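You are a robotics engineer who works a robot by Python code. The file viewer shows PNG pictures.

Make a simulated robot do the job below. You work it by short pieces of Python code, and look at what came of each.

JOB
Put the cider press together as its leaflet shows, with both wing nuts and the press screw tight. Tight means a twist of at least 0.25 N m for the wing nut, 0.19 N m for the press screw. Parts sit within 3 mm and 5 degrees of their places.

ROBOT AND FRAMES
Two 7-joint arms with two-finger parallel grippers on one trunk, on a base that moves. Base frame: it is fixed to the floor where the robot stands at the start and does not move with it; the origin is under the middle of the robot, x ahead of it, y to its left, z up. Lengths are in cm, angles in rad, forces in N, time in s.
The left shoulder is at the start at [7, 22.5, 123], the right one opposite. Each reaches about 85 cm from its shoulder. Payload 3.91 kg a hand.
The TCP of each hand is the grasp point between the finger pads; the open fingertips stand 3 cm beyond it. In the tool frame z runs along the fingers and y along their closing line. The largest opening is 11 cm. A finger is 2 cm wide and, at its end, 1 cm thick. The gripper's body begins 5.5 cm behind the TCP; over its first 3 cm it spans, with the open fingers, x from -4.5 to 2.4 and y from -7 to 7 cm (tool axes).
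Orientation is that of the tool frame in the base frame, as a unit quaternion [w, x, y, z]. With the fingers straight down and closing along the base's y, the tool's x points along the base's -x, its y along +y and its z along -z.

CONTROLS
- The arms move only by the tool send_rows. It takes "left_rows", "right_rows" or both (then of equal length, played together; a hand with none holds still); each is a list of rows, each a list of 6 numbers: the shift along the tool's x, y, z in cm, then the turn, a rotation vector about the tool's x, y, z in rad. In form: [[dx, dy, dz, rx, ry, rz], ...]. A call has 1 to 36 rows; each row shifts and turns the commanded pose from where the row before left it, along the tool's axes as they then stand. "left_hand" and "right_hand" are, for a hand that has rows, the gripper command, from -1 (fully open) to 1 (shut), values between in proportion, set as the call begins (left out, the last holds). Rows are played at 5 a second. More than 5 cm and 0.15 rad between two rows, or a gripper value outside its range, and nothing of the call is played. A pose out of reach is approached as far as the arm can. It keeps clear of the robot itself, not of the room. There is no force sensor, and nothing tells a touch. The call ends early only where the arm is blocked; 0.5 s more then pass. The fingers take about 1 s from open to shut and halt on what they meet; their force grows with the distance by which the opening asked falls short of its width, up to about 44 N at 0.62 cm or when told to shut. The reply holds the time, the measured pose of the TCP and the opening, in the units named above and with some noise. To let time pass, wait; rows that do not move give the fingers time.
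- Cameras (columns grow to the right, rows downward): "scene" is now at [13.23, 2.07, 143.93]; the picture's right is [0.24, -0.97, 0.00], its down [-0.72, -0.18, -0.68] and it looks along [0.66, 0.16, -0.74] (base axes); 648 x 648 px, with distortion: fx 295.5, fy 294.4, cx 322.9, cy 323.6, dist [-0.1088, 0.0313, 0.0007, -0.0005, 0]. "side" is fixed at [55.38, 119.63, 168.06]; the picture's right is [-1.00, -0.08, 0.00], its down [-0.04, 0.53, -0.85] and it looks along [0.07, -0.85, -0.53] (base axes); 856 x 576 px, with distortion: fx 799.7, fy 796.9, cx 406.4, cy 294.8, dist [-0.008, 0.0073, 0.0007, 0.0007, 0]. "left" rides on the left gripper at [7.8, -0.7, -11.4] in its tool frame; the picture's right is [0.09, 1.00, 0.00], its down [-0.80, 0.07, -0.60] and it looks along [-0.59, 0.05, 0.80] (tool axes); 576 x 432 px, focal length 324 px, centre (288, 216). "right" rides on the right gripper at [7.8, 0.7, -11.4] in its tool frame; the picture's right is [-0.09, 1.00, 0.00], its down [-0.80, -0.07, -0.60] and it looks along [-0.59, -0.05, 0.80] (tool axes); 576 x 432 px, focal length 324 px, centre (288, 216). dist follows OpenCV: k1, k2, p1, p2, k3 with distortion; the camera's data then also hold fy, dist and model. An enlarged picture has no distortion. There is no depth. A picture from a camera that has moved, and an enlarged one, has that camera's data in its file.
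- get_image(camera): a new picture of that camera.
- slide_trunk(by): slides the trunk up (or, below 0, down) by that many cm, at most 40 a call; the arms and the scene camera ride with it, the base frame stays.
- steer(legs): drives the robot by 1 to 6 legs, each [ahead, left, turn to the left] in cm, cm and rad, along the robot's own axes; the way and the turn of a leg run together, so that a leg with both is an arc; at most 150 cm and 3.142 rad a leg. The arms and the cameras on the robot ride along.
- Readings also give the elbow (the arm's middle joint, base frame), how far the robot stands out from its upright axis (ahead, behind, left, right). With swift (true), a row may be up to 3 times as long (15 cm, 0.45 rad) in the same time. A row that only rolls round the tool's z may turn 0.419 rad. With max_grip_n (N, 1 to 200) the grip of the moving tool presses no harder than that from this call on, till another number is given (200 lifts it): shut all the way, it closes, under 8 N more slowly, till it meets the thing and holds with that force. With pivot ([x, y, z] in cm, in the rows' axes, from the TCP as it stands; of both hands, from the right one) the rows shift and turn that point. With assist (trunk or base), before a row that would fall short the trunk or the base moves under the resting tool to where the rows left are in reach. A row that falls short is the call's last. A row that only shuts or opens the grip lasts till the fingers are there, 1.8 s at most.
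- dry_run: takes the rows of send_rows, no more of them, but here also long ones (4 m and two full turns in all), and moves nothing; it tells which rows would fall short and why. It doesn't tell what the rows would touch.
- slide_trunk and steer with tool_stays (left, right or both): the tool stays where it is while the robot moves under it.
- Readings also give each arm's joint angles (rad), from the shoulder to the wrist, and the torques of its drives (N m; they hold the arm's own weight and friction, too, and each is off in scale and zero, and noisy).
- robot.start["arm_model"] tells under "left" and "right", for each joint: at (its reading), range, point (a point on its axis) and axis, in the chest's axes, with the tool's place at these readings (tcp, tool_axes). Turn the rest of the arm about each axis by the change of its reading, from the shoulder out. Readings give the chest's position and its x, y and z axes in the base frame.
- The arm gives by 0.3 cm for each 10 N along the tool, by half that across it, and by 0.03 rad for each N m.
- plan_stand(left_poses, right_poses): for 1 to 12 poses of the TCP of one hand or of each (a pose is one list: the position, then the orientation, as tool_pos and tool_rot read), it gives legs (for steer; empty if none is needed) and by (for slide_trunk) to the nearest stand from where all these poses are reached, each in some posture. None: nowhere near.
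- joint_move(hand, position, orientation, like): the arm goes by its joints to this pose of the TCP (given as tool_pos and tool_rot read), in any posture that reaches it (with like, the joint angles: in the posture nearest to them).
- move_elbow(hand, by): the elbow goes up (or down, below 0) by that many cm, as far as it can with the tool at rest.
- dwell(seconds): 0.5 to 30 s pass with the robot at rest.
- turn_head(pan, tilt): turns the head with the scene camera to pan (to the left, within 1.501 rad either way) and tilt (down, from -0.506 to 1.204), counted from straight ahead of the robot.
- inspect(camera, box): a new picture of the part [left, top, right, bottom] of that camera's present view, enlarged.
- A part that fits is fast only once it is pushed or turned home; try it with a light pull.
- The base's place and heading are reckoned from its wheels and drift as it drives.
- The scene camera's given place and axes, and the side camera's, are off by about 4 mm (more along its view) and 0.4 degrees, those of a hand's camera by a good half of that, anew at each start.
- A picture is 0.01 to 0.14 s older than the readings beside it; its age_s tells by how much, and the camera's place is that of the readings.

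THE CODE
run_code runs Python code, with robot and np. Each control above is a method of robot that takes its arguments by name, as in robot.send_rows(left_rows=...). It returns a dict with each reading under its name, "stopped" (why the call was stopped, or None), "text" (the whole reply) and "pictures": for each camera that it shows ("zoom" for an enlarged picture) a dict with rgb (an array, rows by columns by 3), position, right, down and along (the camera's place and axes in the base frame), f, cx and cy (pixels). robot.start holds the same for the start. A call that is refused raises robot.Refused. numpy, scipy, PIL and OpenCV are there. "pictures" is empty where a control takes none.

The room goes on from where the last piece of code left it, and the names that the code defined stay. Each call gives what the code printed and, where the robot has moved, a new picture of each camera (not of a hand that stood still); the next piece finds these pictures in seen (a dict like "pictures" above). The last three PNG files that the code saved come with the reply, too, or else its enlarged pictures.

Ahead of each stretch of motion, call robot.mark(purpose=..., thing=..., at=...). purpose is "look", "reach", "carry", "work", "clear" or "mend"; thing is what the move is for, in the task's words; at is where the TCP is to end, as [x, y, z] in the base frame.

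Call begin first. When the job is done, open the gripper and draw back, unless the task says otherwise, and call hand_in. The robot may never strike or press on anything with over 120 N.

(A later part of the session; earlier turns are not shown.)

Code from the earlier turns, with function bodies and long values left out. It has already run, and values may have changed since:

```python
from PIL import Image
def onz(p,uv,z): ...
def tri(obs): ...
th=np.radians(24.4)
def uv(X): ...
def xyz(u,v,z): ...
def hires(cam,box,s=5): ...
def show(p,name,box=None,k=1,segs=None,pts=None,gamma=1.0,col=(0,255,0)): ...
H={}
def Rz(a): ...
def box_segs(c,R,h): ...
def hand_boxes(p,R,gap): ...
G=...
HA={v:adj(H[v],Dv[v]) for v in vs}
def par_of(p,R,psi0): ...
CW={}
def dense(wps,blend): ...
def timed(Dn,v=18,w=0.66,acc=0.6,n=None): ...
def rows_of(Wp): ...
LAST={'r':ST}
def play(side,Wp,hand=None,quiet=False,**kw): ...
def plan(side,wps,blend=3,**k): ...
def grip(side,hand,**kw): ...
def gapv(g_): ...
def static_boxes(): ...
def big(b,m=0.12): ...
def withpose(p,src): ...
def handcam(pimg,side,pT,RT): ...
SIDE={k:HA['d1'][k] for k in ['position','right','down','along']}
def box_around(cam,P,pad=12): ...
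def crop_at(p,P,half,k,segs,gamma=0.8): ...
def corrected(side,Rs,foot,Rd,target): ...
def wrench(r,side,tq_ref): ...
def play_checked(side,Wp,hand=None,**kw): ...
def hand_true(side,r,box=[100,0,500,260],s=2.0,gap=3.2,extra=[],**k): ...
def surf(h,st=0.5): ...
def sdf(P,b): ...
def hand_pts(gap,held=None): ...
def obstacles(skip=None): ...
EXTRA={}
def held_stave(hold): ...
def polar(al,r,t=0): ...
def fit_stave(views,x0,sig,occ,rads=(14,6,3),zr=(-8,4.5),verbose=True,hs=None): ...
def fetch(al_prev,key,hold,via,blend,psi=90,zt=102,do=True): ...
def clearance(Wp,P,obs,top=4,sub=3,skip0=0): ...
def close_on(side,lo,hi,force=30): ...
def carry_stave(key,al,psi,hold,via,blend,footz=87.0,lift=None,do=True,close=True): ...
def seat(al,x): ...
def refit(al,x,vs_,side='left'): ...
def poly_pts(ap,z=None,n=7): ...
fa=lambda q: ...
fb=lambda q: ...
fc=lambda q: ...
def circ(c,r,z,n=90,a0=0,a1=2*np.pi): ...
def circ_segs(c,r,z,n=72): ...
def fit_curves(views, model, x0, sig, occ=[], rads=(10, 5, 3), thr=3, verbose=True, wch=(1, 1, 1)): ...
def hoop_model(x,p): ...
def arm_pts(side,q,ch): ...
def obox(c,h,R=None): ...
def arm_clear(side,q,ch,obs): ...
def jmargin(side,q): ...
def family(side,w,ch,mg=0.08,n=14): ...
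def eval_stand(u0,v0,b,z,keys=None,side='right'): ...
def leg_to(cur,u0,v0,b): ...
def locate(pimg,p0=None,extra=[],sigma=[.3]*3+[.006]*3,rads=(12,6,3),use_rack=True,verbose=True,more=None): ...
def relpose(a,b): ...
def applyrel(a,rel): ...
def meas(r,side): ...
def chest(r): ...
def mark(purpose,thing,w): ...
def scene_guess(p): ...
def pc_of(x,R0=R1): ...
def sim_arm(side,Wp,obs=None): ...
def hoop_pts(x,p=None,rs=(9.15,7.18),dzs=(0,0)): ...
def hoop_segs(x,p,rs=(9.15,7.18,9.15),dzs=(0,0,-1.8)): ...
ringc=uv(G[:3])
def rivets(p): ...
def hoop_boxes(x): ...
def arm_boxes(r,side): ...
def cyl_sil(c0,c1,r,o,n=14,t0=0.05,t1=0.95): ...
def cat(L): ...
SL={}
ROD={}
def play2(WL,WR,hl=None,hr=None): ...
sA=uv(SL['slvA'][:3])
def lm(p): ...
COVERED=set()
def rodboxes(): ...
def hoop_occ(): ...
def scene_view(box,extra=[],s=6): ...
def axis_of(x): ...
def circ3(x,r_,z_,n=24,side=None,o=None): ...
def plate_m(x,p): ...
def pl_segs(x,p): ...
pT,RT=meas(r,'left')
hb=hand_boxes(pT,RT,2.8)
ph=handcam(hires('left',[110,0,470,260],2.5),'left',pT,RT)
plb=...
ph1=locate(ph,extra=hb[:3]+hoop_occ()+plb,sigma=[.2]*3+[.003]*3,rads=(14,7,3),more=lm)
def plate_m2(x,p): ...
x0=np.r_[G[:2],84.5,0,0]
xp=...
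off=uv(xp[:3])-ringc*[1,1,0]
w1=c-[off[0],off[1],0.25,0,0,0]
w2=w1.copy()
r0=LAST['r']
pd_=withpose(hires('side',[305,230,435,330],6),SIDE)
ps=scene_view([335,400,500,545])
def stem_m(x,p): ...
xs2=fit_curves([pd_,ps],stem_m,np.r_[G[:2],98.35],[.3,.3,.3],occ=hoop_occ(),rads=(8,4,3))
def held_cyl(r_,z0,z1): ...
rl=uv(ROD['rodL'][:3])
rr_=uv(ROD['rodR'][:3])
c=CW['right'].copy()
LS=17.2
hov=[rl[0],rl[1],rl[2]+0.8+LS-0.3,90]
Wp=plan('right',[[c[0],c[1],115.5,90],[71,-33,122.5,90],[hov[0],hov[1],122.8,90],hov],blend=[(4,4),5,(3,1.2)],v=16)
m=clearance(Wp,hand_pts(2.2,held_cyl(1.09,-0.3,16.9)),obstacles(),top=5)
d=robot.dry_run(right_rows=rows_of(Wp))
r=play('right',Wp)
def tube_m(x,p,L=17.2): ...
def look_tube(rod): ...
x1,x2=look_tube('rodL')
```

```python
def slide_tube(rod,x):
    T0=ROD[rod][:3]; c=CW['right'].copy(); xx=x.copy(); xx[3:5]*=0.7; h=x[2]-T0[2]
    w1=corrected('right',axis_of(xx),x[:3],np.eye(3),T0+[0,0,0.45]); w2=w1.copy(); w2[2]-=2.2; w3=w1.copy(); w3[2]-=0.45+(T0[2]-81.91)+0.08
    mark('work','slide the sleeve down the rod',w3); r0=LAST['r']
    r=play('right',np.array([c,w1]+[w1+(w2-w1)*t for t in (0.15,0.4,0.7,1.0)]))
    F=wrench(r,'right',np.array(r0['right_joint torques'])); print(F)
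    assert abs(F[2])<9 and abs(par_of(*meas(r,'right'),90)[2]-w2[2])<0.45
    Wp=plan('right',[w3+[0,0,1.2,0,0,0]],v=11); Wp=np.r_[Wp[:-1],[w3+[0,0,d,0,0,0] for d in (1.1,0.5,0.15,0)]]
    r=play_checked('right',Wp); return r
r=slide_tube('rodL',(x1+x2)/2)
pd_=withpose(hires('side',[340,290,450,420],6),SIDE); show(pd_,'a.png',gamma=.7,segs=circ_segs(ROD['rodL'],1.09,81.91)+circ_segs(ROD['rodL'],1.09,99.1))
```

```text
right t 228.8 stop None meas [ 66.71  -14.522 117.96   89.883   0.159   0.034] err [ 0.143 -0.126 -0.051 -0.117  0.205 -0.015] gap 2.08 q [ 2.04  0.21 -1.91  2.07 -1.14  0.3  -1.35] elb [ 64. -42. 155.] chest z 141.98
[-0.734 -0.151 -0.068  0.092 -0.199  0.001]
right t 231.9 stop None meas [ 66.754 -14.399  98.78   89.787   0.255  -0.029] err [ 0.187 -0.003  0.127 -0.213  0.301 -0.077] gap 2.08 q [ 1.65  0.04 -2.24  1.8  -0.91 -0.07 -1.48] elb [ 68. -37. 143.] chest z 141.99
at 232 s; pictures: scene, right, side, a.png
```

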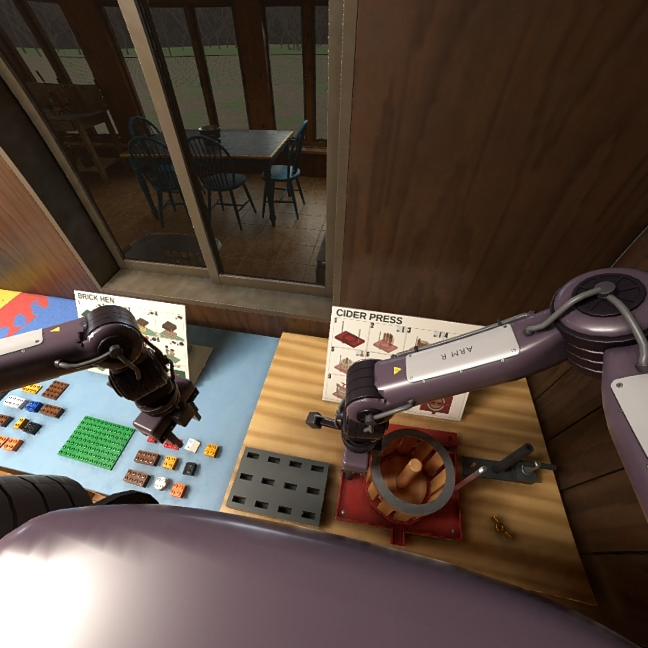

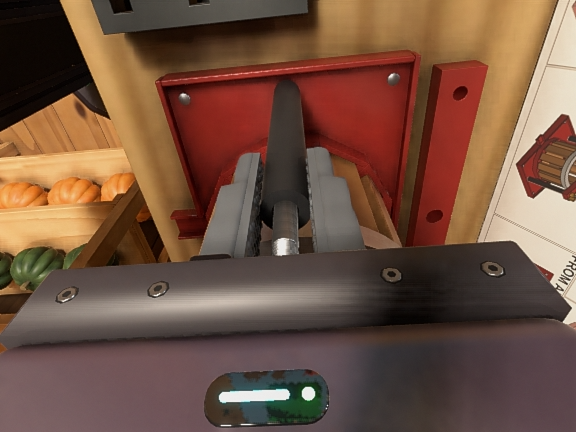

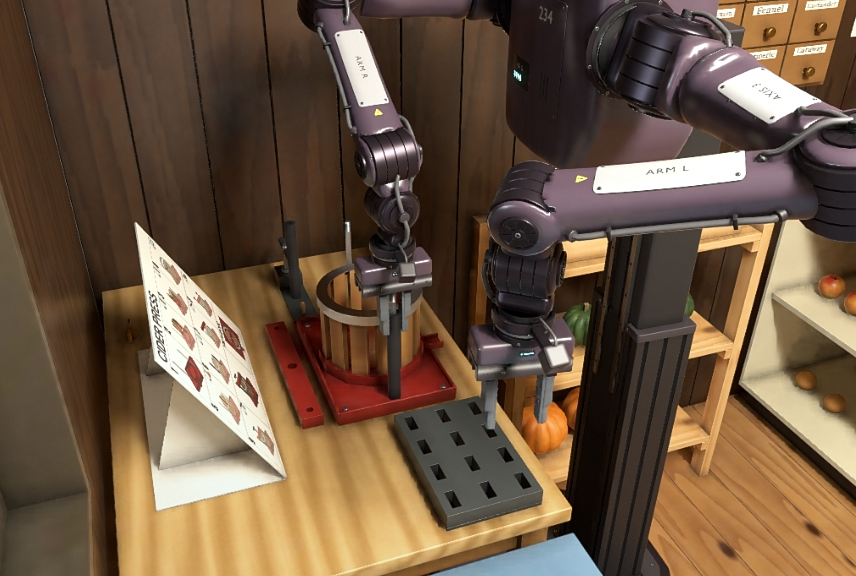

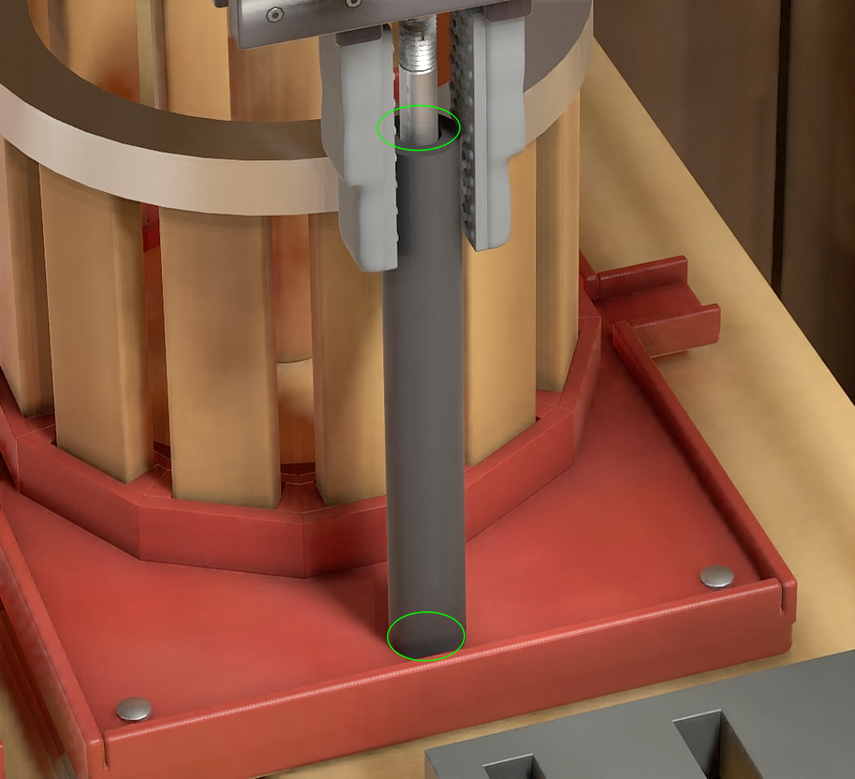

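```python
COVERED.add('rodL'); EXTRA['slvL']=obox((rl[0],rl[1],90.4),(1.09,1.09,8.5)); sB=uv(SL['slvB'][:3]); c=CW['right'].copy()
wR=[sB[0],sB[1],sB[2]-0.3,90]
Wp=plan('right',[[c[0],c[1],110,90],[sB[0]-.5,sB[1]+2,109,90],[sB[0],sB[1],103,90],wR],blend=[(3.5,4),5,2],v=20)
m=clearance(Wp,hand_pts(4.2),obstacles()); sim_arm('right',Wp); assert m>0.6
LS=17.0; hov=[rr_[0],rr_[1],rr_[2]+0.8+LS-0.3,90]
W2=timed(dense([wR,[sB[0],sB[1],113,90],[hov[0]+1,hov[1]-2,122.3,90],[hov[0],hov[1],122,90],hov],[(4,4),(3,1),1]),v=14)
sim_arm('right',np.r_[Wp,W2[1:]])
d=robot.dry_run(right_rows=rows_of(np.r_[Wp[::2],Wp[-1:],W2[1:]])); print(d['text'])
mark('clear','let go of the sleeve',c); grip('right',gapv(4.2),quiet=True)
mark('reach','second sleeve',wR)
r=play_checked('right',Wp)
show(hires('right',[190,60,390,260],3),'a.png',gamma=.6)
```

```text
clear 18 rows [('slvL', (0.89, 0.0)), ('slvB', (0.99, 18.0)), ('rodL', (1.22, 0.0)), ('hoop7', (3.09, 0.7))]
arm: worst (np.float64(4.5), 'wallR', 14) end q [ 1.737  0.971 -2.484  1.578 -0.794  0.089 -2.595] e 0.000 elbow [ 55. -61. 143.]
arm: worst (np.float64(3.4), 'wallR', 27) end q [ 2.405  1.072 -2.325  2.314 -1.329  0.274 -2.063] e 0.000 elbow [ 48. -62. 153.]
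every row is in reach
right t 237.5 stop None meas [ 74.736 -53.896  97.3    89.946   0.192  -0.125] err [ 0.068 -0.008  0.028 -0.054  0.192 -0.125] gap 4.23 q [ 1.63  1.04 -2.29  1.57 -0.9   0.03 -2.66] elb [ 53. -62. 142.] chest z 141.9
at 238 s; pictures: scene, right, side, a.png
```

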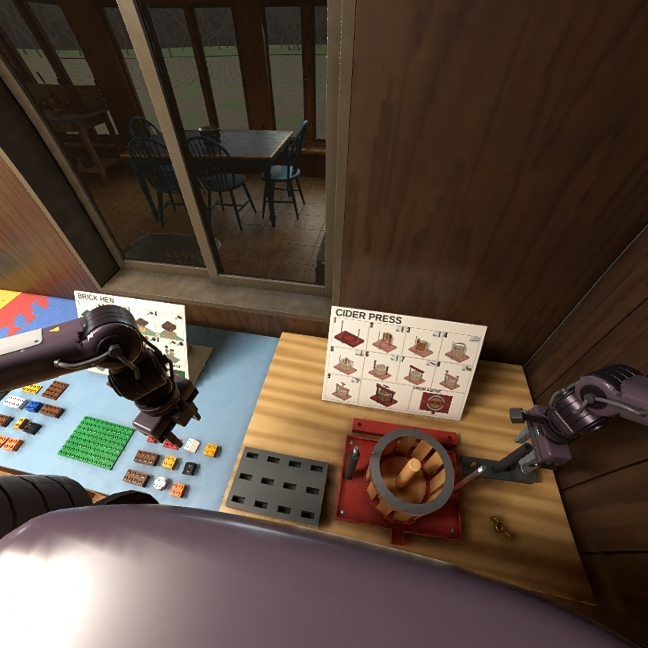

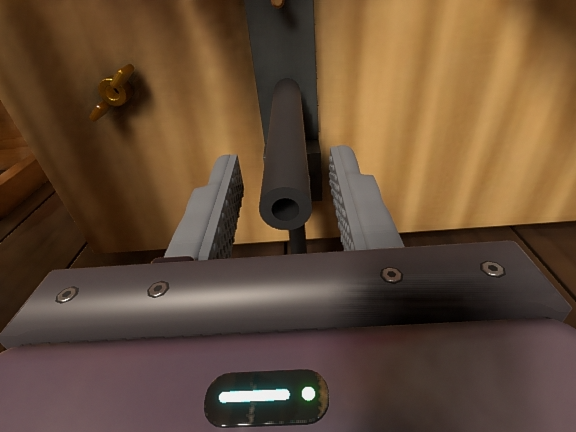

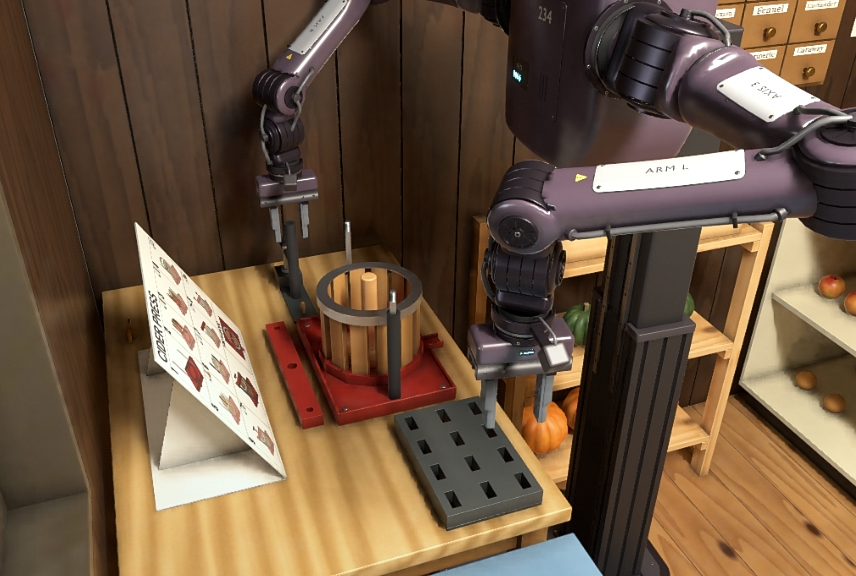

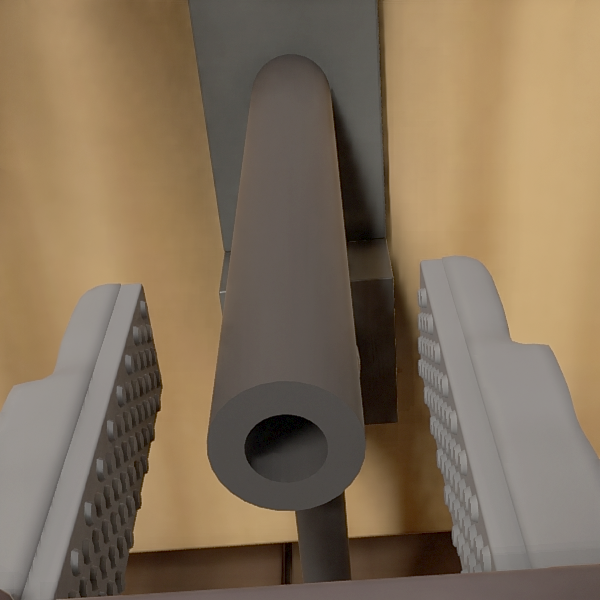

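```python
EXTRA.pop('slvB'); EXTRA['pinA']=obox((sA[0],sA[1],82),(.5,.5,2.5)); c=CW['right'].copy()
Wp=plan('right',[[c[0],c[1],107,90],[69.5,-43,122,90],[hov[0],hov[1],122,90],hov],blend=[(4,4),(4,2),1],v=14)
m=clearance(Wp,hand_pts(2.2,held_cyl(1.09,-0.3,16.7)),obstacles(),top=5); sim_arm('right',Wp)
d=robot.dry_run(right_rows=rows_of(Wp)); print(d['text']); assert 'every row' in d['text'] and m>0.6
close_on('right',1.9,2.2,200)
mark('carry','sleeve to the right rod',hov)
r=play('right',Wp)
x1,x2=look_tube('rodR')
```

```text
clear 15 rows [('rodR', (0.9, 15.0)), ('screw', (1.02, 0.0)), ('pinA', (4.88, 0.0)), ('hoop19', (8.02, 15.0)), ('hoop20', (8.02, 15.0))]
arm: worst (np.float64(2.8), 'wallR', 8) end q [ 2.371  1.071 -2.28   2.312 -1.347  0.273 -2.053] e 0.000 elbow [ 49. -62. 152.]
every row is in reach
grip: gap 2.01 after 1.1 s
right t 242.1 stop None meas [ 66.848 -40.184 120.59   89.883   0.317   0.067] err [ 0.165  0.071  0.121 -0.117  0.317  0.067] gap 2.01 q [ 2.31  1.1  -2.21  2.31 -1.39  0.26 -2.06] elb [ 48. -63. 151.] chest z 141.96
locate n 566 med 0.25 d [-0.121  0.153  0.014] [ 0.017  0.008 -0.029] sd [0.032 0.032 0.022]
locate n 100 med 0.16 d [-0.055  0.011 -0.124] [0.163 0.186 0.198] sd [0.045 0.038 0.067]
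curves n [60, 44] med 0.11 sd [0.008 0.01  0.012 0.002 0.001]
curves n [59, 55] med 0.13 sd [0.007 0.015 0.013 0.004 0.001]
foot-rod [0.029 0.066 0.728] lean [ 0.189 -0.14 ] in tool [-0.025 -0.042 16.894]
foot-rod [0.037 0.085 0.739] lean [0.248 0.166] in tool [-0.006 -0.035 16.882]
at 242 s; pictures: scene, right, side, a.png
```

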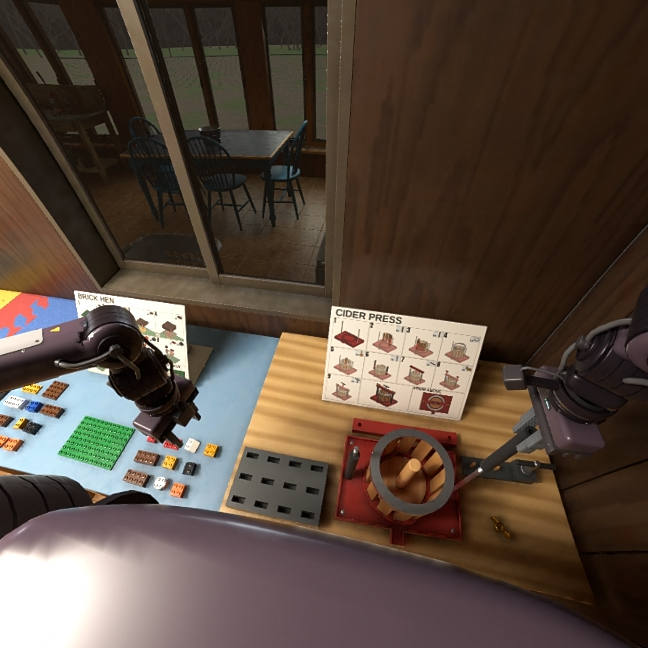

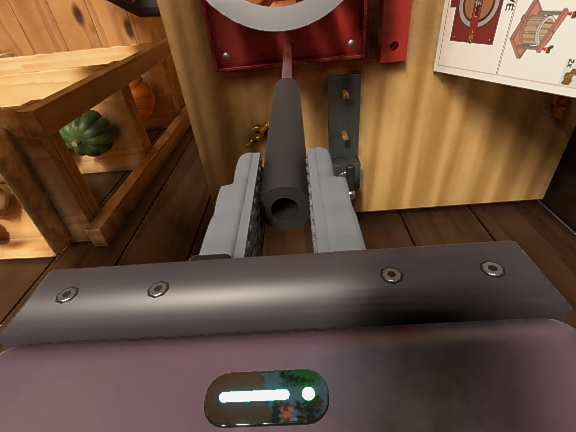

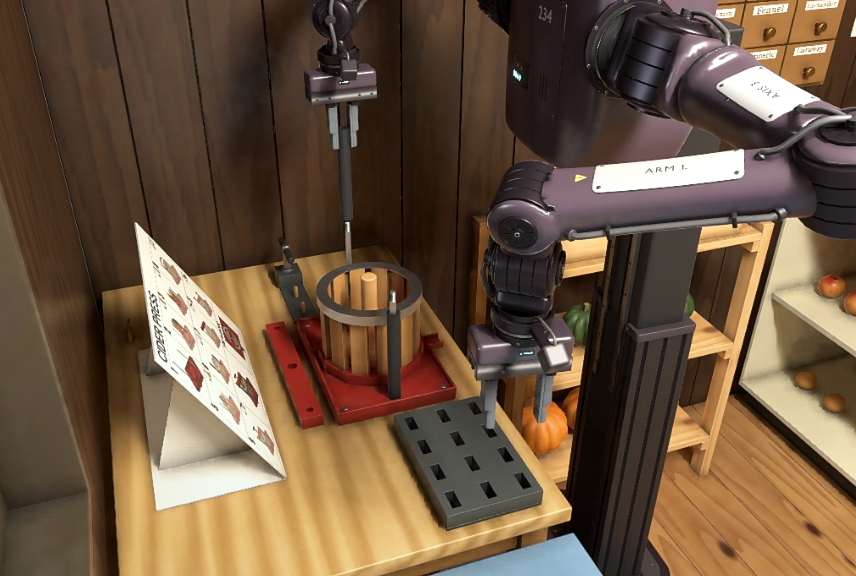

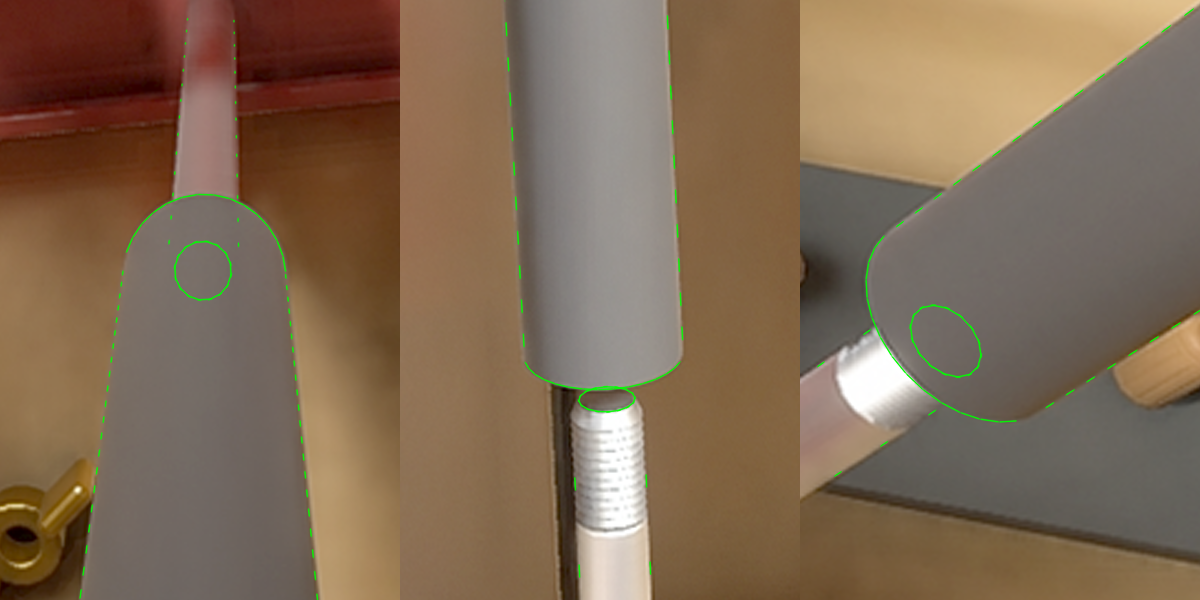

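```python
pT,RT=meas(r,'right'); hb=hand_boxes(pT,RT,2.2)
ph=handcam(hires('right',[130,0,450,260],2.5),'right',pT,RT); ph=locate(ph,extra=hb[:3]+hoop_occ()+[(pT+RT@[0,0,8.3],RT,np.array([1.2,1.2,8.7]))],sigma=[.2]*3+[.003]*3,rads=(12,6,3),more=lm)
H['r4']=withpose(hires('right',[490,60,576,140],6),ph); show(H['r4'],'b.png',gamma=.45,k=1.5)
H['r5']=withpose(hires('right',[300,60,396,220],6),ph)
r=slide_tube('rodR',(x1+x2)/2)
pd_=withpose(hires('side',[255,230,400,440],6),SIDE); H['d9']=pd_
show(pd_,'a.png',gamma=.7,segs=circ_segs(ROD['rodR'],1.09,98.92),k=0.9)
def beam_m(x,p,holes=True):
    # centre of top face, yaw, half len, half width, hole dist, hole r, mid r
    R=Rz(x[3]); L=[]
    for sg in (-1,1):
        t=np.linspace(-.95,.95,30); L.append((x[:3]+np.c_[sg*x[5]+0*t,t*x[4],0*t]@R.T,np.tile(R[:,1],(30,1))))
        t=np.linspace(-.8,.8,8); L.append((x[:3]+np.c_[t*x[5],sg*x[4]+0*t,0*t]@R.T,np.tile(R[:,0],(8,1))))
        c=x[:3]+R[:,1]*sg*x[6]; L.append(circ(c,x[7],x[2],16))
    L.append(circ(x,x[8],x[2],20)); return cat(L)
xb=fit_curves([HA['l1'],HA['d1'],HA['r1'],H['r2'],H['s6']],beam_m,np.r_[xyz(81.12,-28.65,82.1),th+np.radians(0.45),14.5,1.65,12.8,0.57,0.85],[.3,.3,.3,.02,.5,.3,.3,.2,.2],rads=(10,5,3),wch=(1,.7,.7))
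print(uv(xb[:3]),np.degrees(xb[3]-th),xb[4:])
P,T=beam_m(xb,None); show(HA['d1'],'c.png',[0,600,500,1400],k=1.2,segs=[(a-0.1*t,a+0.1*t) for a,t in zip(P,T)]+box_segs(xb[:3]-[0,0,1.1],Rz(xb[3]),np.array([xb[5],xb[4],1.1])))
```

```text
locate n 103 med 0.16 d [-0.045  0.013 -0.133] [0.157 0.201 0.202] sd [0.044 0.038 0.064]
right t 243.5 stop None meas [ 66.741 -40.399 118.01   89.883  -0.192   0.125] err [ 0.137 -0.065  0.025 -0.117 -0.039  0.116] gap 2.01 q [ 2.25  1.12 -2.23  2.31 -1.35  0.18 -2.07] elb [ 49. -62. 150.] chest z 141.96
[-1.321  0.005  0.47   0.015 -0.39  -0.061]
right t 246.6 stop None meas [ 66.81  -40.44   98.67   89.883  -0.192   0.125] err [ 0.206 -0.107  0.074 -0.117 -0.039  0.116] gap 2.01 q [ 1.55  1.02 -2.17  2.02 -0.99 -0.27 -2.27] elb [ 53. -62. 140.] chest z 141.98
curves n [81, 108, 84, 82, 96] med 0.25 sd [0.004 0.007 0.006 0.    0.01  0.003 0.009 0.006 0.007]
[ 81.117 -28.629  82.099] 0.45075026088322484 [14.821  1.783 12.811  0.571  0.873]
at 247 s; pictures: scene, right, side, b.png, a.png, c.png
```

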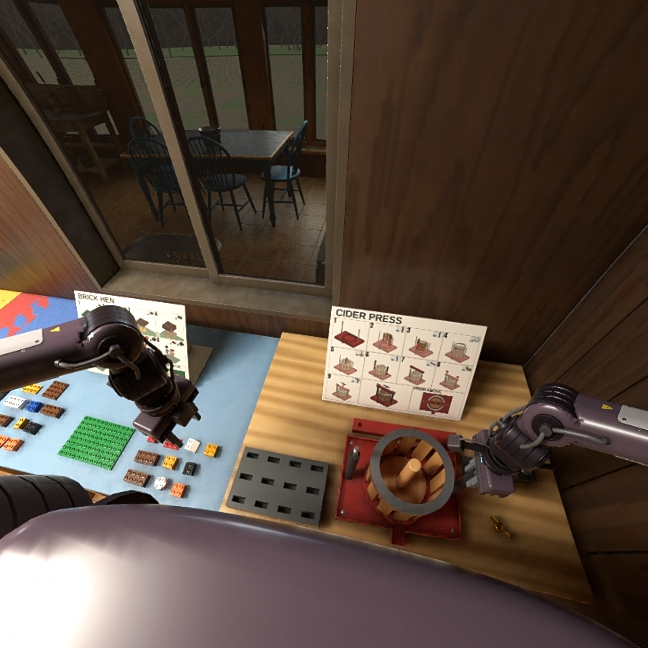

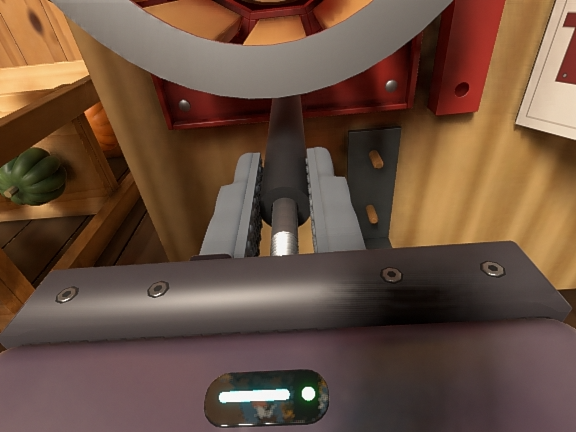

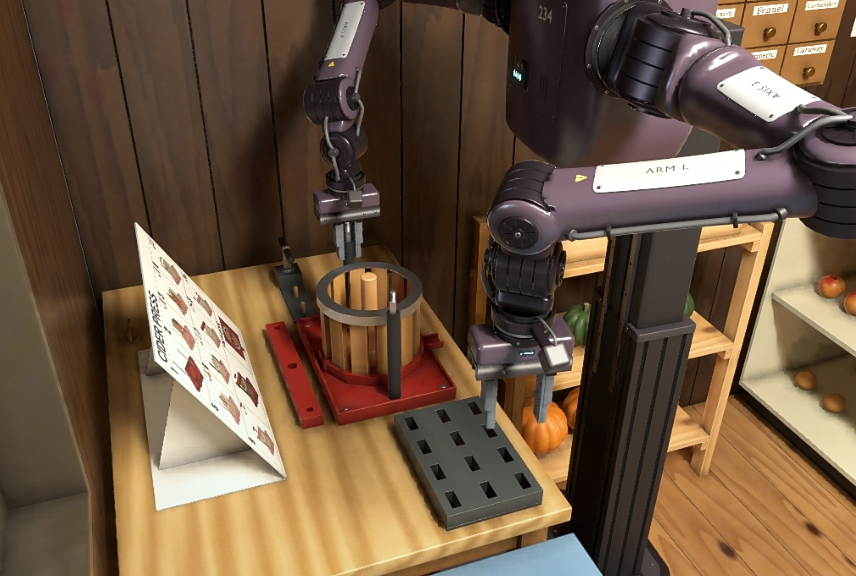

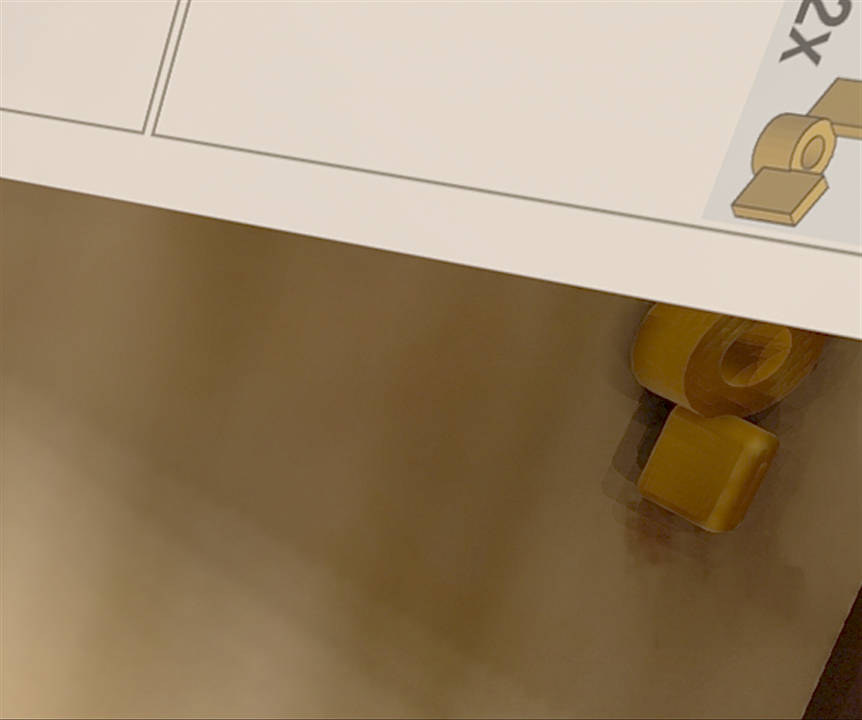

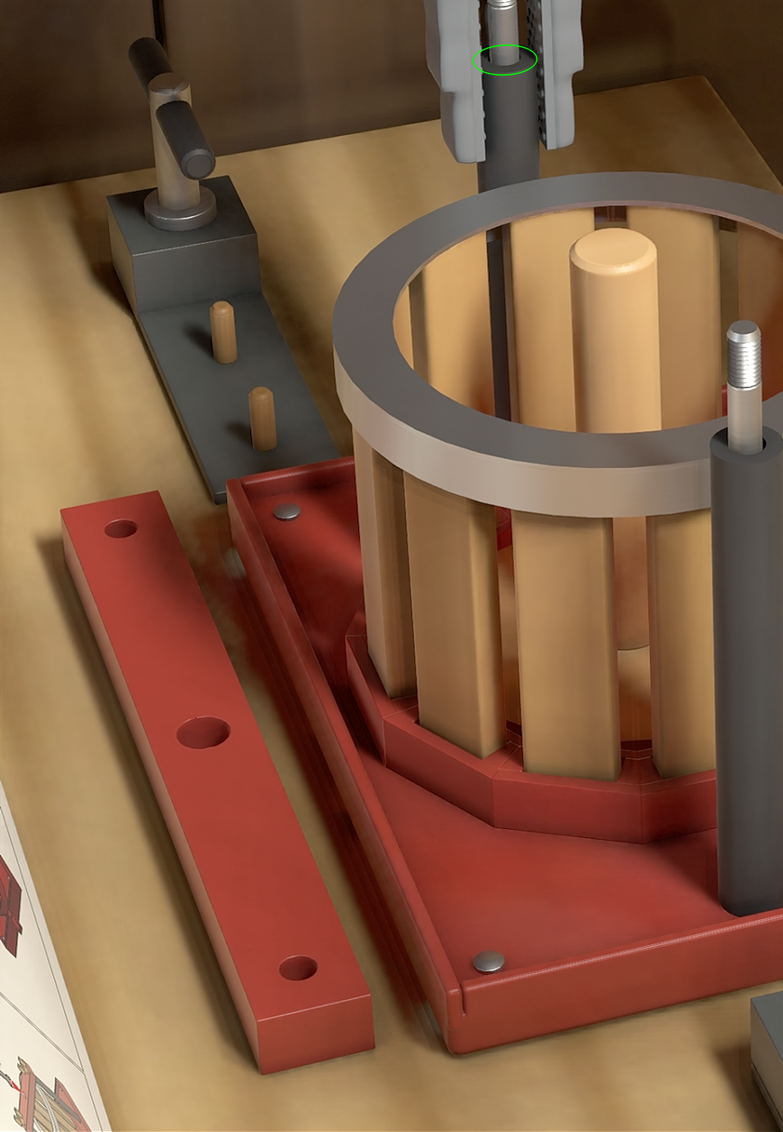

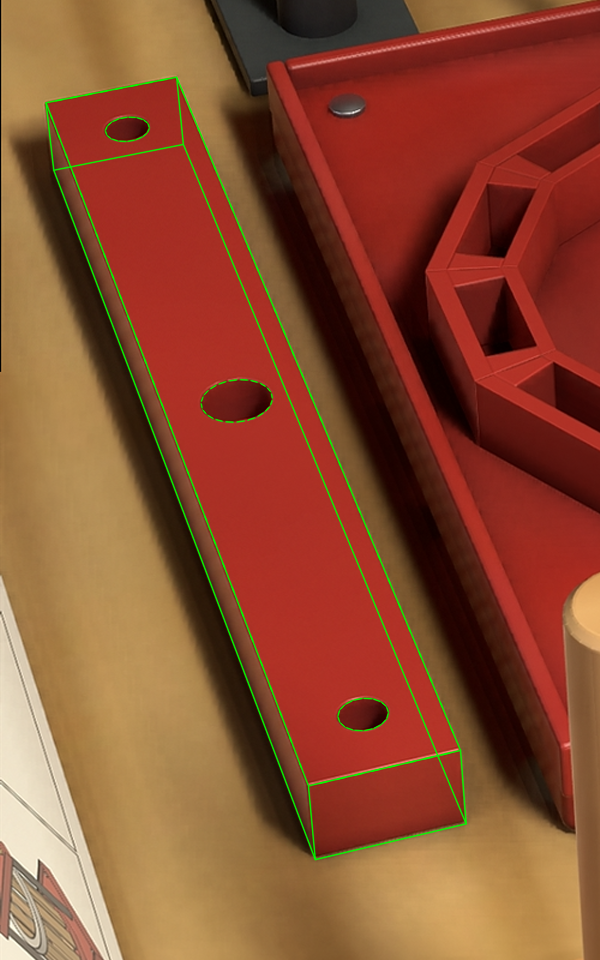

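```python
COVERED.add('rodR'); EXTRA['slvR']=obox((rr_[0],rr_[1],90.4),(1.09,1.09,8.5)); EXTRA['pinB']=obox((sB[0],sB[1],82),(.5,.5,2.5))
print('tray back corners',uv(tri([(HA['d1'],np.array((75,256))+(150,400)),(H['r2'],(429,404))])[0]),uv(onz(HA['l1'],(974,607),82.6)),uv(onz(H['d9'],np.array((448,1047))/0.9,80.0)))
EXTRA['tray']=obox((66.685,-27.45,81.35),(10.65,15.15,1.4)); bc=uv(xb[:3])
EXTRA['beam']=obox((bc[0],bc[1],81),(1.783,14.82,1.1),Rz(xb[3]-th))
c=CW['right'].copy(); wB=[bc[0]+1.15-0.05,bc[1],83.65,90.45+0.15]
Wp=plan('right',[[c[0],c[1],109.5,90],[82.9,bc[1]-1,108,90.5],[82.7,bc[1],91,90.6],[wB[0],wB[1],87,90.6],wB],blend=[(3,4),6,2,1.5],v=15)
m=clearance(Wp,hand_pts(6.85),obstacles(),top=8); sim_arm('right',Wp); print(robot.dry_run(right_rows=rows_of(Wp))['text'])
```

```text
tray back corners [ 77.102 -42.216  82.657] [ 77.029 -12.458  82.6  ] [ 77.103 -13.085  80.   ]
clear 21 rows [('tray', (0.35, 21.0)), ('beam', (0.54, 21.0)), ('hoop1', (0.59, 21.0)), ('hoop2', (0.59, 21.0)), ('leaf', (0.86, 21.0)), ('hoop0', (1.0, 19.0)), ('rodR', (1.13, 0.0)), ('hoop3', (1.14, 19.0))]
arm: worst (np.float64(1.7), 'press', 21) end q [ 1.175  0.179 -2.164  0.888 -0.817  0.067 -2.347] e 0.000 elbow [ 65. -41. 129.]
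every row is in reach
at 247 s; pictures: scene, side
```

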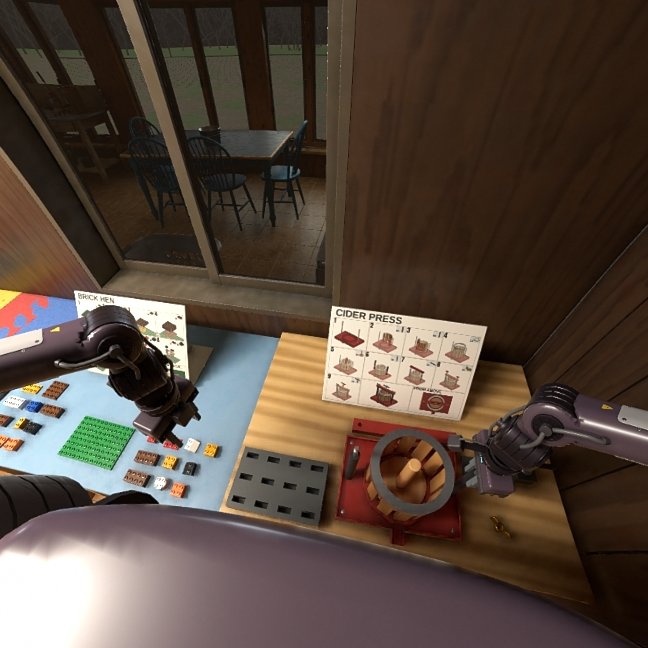

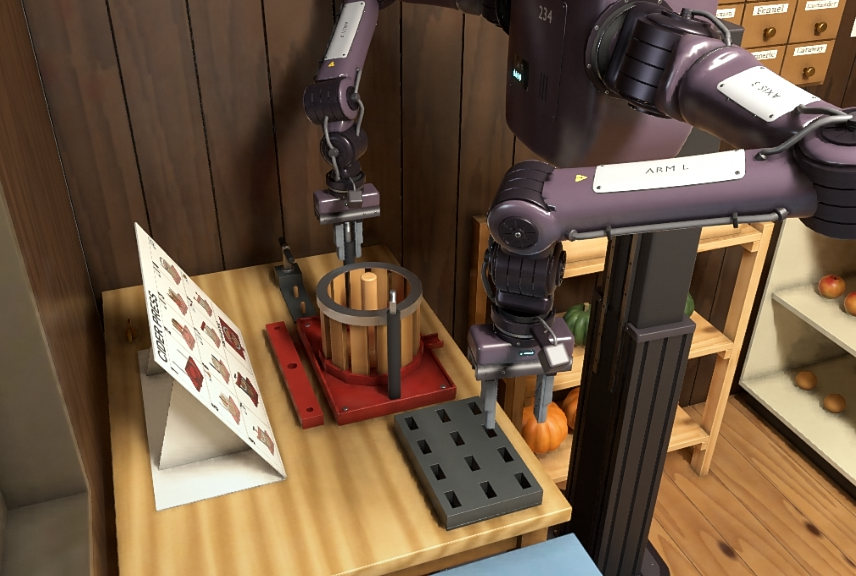

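```python
EXTRA['tray']=obox((66.685,-27.45,81.35),(10.42,14.9,1.4))
mark('clear','let go of the sleeve',c); grip('right',gapv(6.85),quiet=True)
mark('reach','crossbeam',wB)
r=play('right',Wp)
pT,RT=meas(r,'right'); hb=hand_boxes(pT,RT,6.85)
ph=handcam(hires('right',[100,0,480,260],2.5),'right',pT,RT)
xq=fit_curves([ph],beam_m,xb,[.3,.3,.3,.01,.001,.001,.001,.001,.001],occ=hb[:3],rads=(12,6,3)); print(RT.T@(xq[:3]-pT),np.degrees(xq[3]-np.arctan2(RT[1,1],RT[0,1])))
show(ph,'a.png',gamma=.7); show(hires('side',[240,250,380,400],6),'b.png',gamma=.7)
```

```text
right t 253.4 stop None meas [ 82.371 -28.679  83.66   90.297   0.289  -0.186] err [ 0.154 -0.05   0.01  -0.303  0.289 -0.186] gap 6.83 q [ 1.18  0.19 -2.16  0.91 -0.82  0.06 -2.34] elb [ 65. -42. 130.] chest z 141.82
curves n [32] med 0.34 sd [0.009 0.022 0.03  0.002 0.001 0.001 0.001 0.001 0.001]
[ 0.029 -1.148  1.252] -0.016643910204441295
at 253 s; pictures: scene, right, side, a.png, b.png
```

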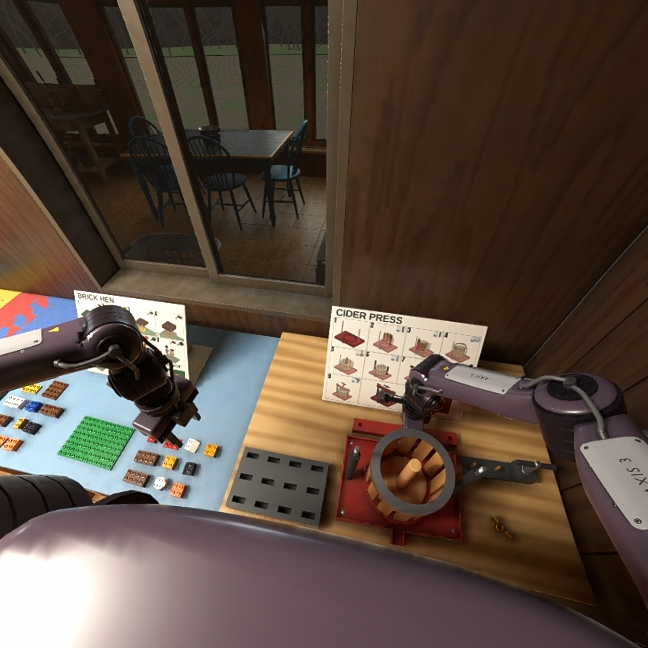

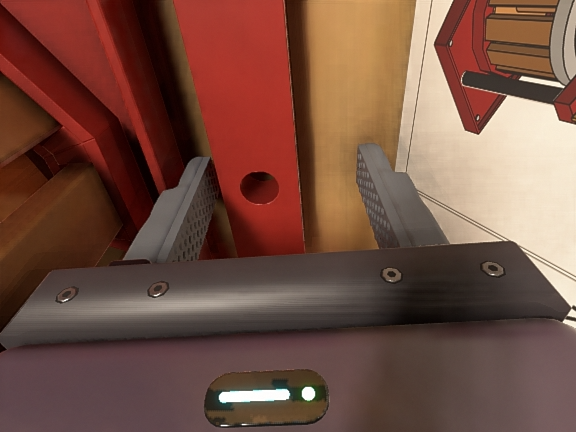

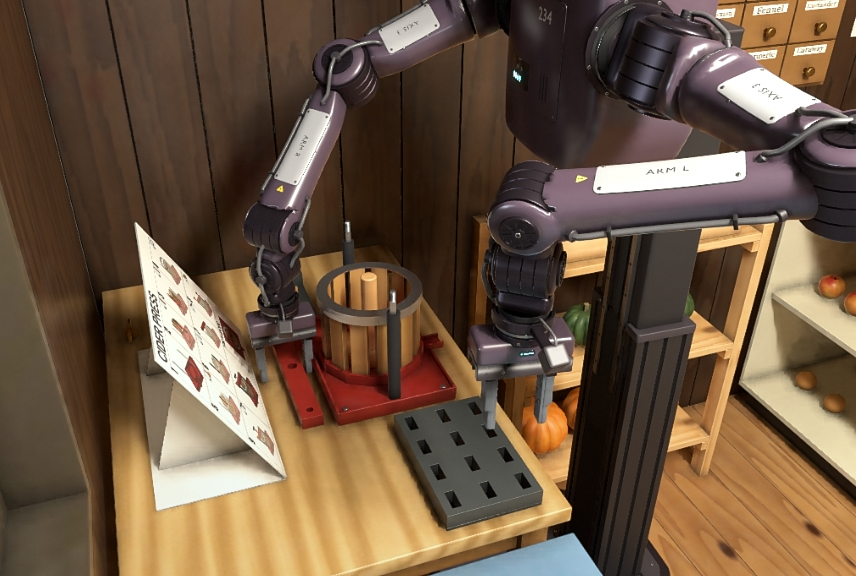

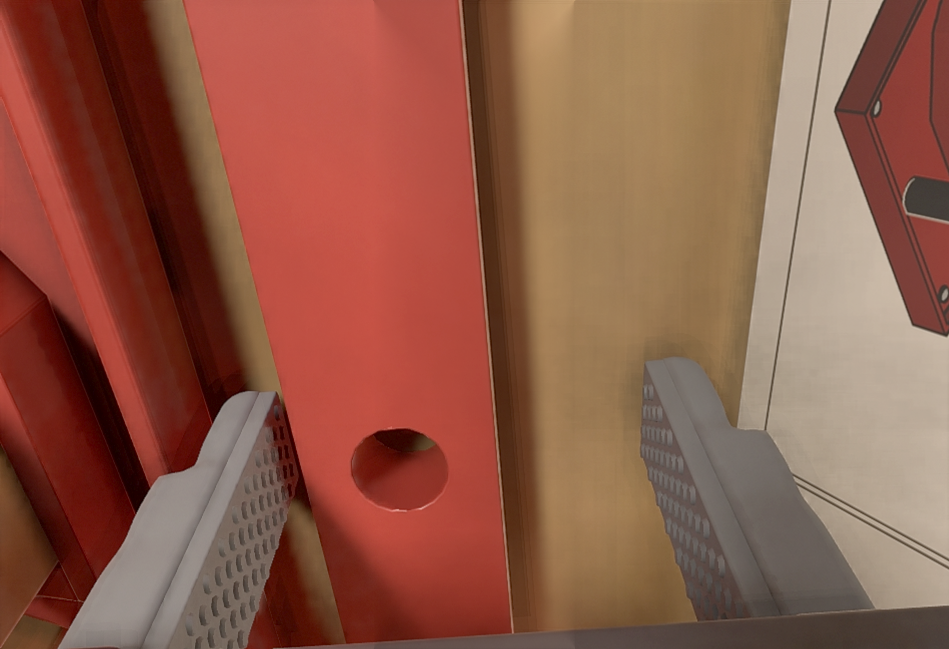

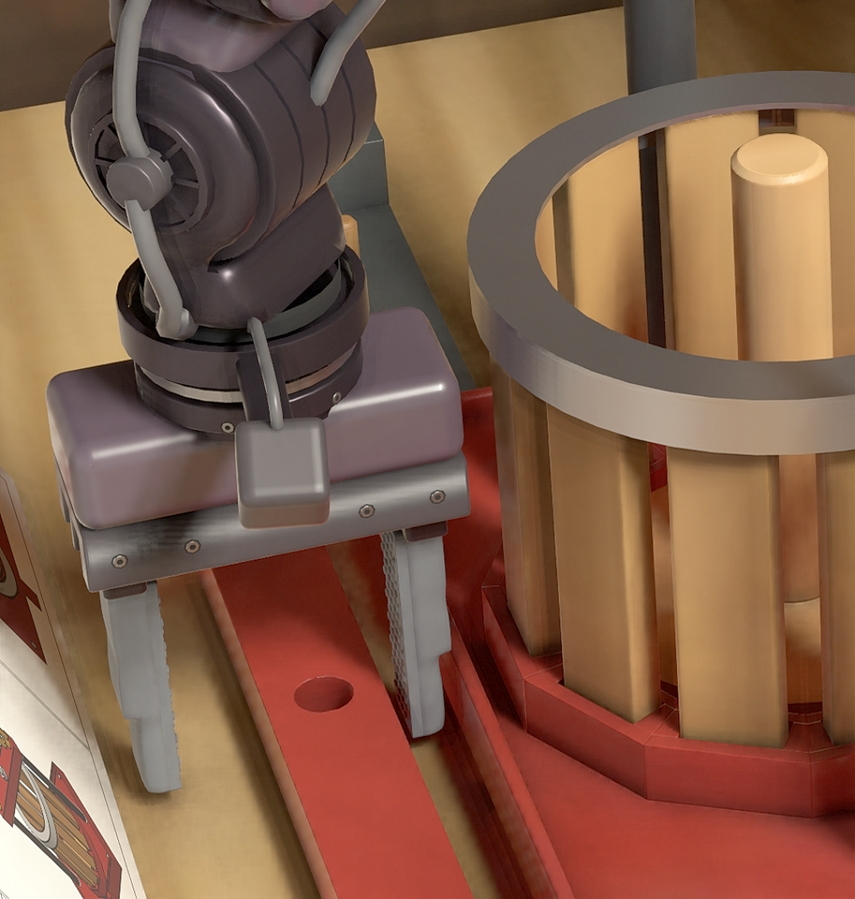

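```python
EXTRA.pop('beam'); c=CW['right'].copy()
heldB=surf(np.array([14.82,1.783,1.1]),0.7)+[0,0,2.45]
hov=[ringc[0]-0.05,ringc[1],102.95+0.8+3.55,90.15]
Wp=plan('right',[[c[0]+0.5,c[1],90,c[3]],[c[0]+0.5,c[1],109.3,90.4],[hov[0],hov[1],109.3,90.15],hov],blend=[2,(7,6),(3,1.3)],v=14)
m=clearance(Wp,hand_pts(3.6,heldB),obstacles(),top=6); sim_arm('right',Wp)
d=robot.dry_run(right_rows=rows_of(Wp)); print(d['text']); assert 'every row' in d['text'] and m>0.5
close_on('right',3.3,3.6,200)
mark('carry','crossbeam over the rods',hov)
r=play('right',Wp)
pT,RT=meas(r,'right'); hb=hand_boxes(pT,RT,3.6); bb=(pT+RT@[0,0,2.45],RT,np.array([15,1.95,1.25]))
pd_=withpose(hires('side',[315,175,425,310],6),SIDE)
ps=scene_view([335,400,530,545],extra=[bb])
ph=handcam(hires('right',[100,0,480,260],2.5),'right',pT,RT)
show(ph,'a.png',gamma=.7); show(pd_,'b.png',gamma=.7); show(ps,'c.png',gamma=.7)
```

```text
clear 18 rows [('hoop1', (0.59, 0.0)), ('hoop2', (0.59, 0.0)), ('rodR', (0.78, 18.0)), ('rodL', (0.81, 18.0)), ('hoop0', (1.0, 0.0)), ('hoop3', (1.14, 0.0))]
arm: worst (np.float64(1.7), 'press', 0) end q [ 1.651  0.662 -1.966  2.146 -1.244 -0.131 -1.746] e 0.000 elbow [ 62. -54. 143.]
every row is in reach
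grip: gap 3.6 after 1.2 s
right t 258.4 stop None meas [ 66.799 -27.602 107.38   90.2     0.317   0.068] err [ 0.164 -0.155  0.08   0.05   0.317  0.068] gap 3.6 q [ 1.71  0.65 -2.03  2.16 -1.2  -0.11 -1.74] elb [ 62. -54. 144.] chest z 141.86
locate n 271 med 0.19 d [-0.141  0.183  0.014] [-0.002 -0.    -0.039] sd [0.041 0.043 0.035]
at 258 s; pictures: scene, right, side, a.png, b.png, c.png
```

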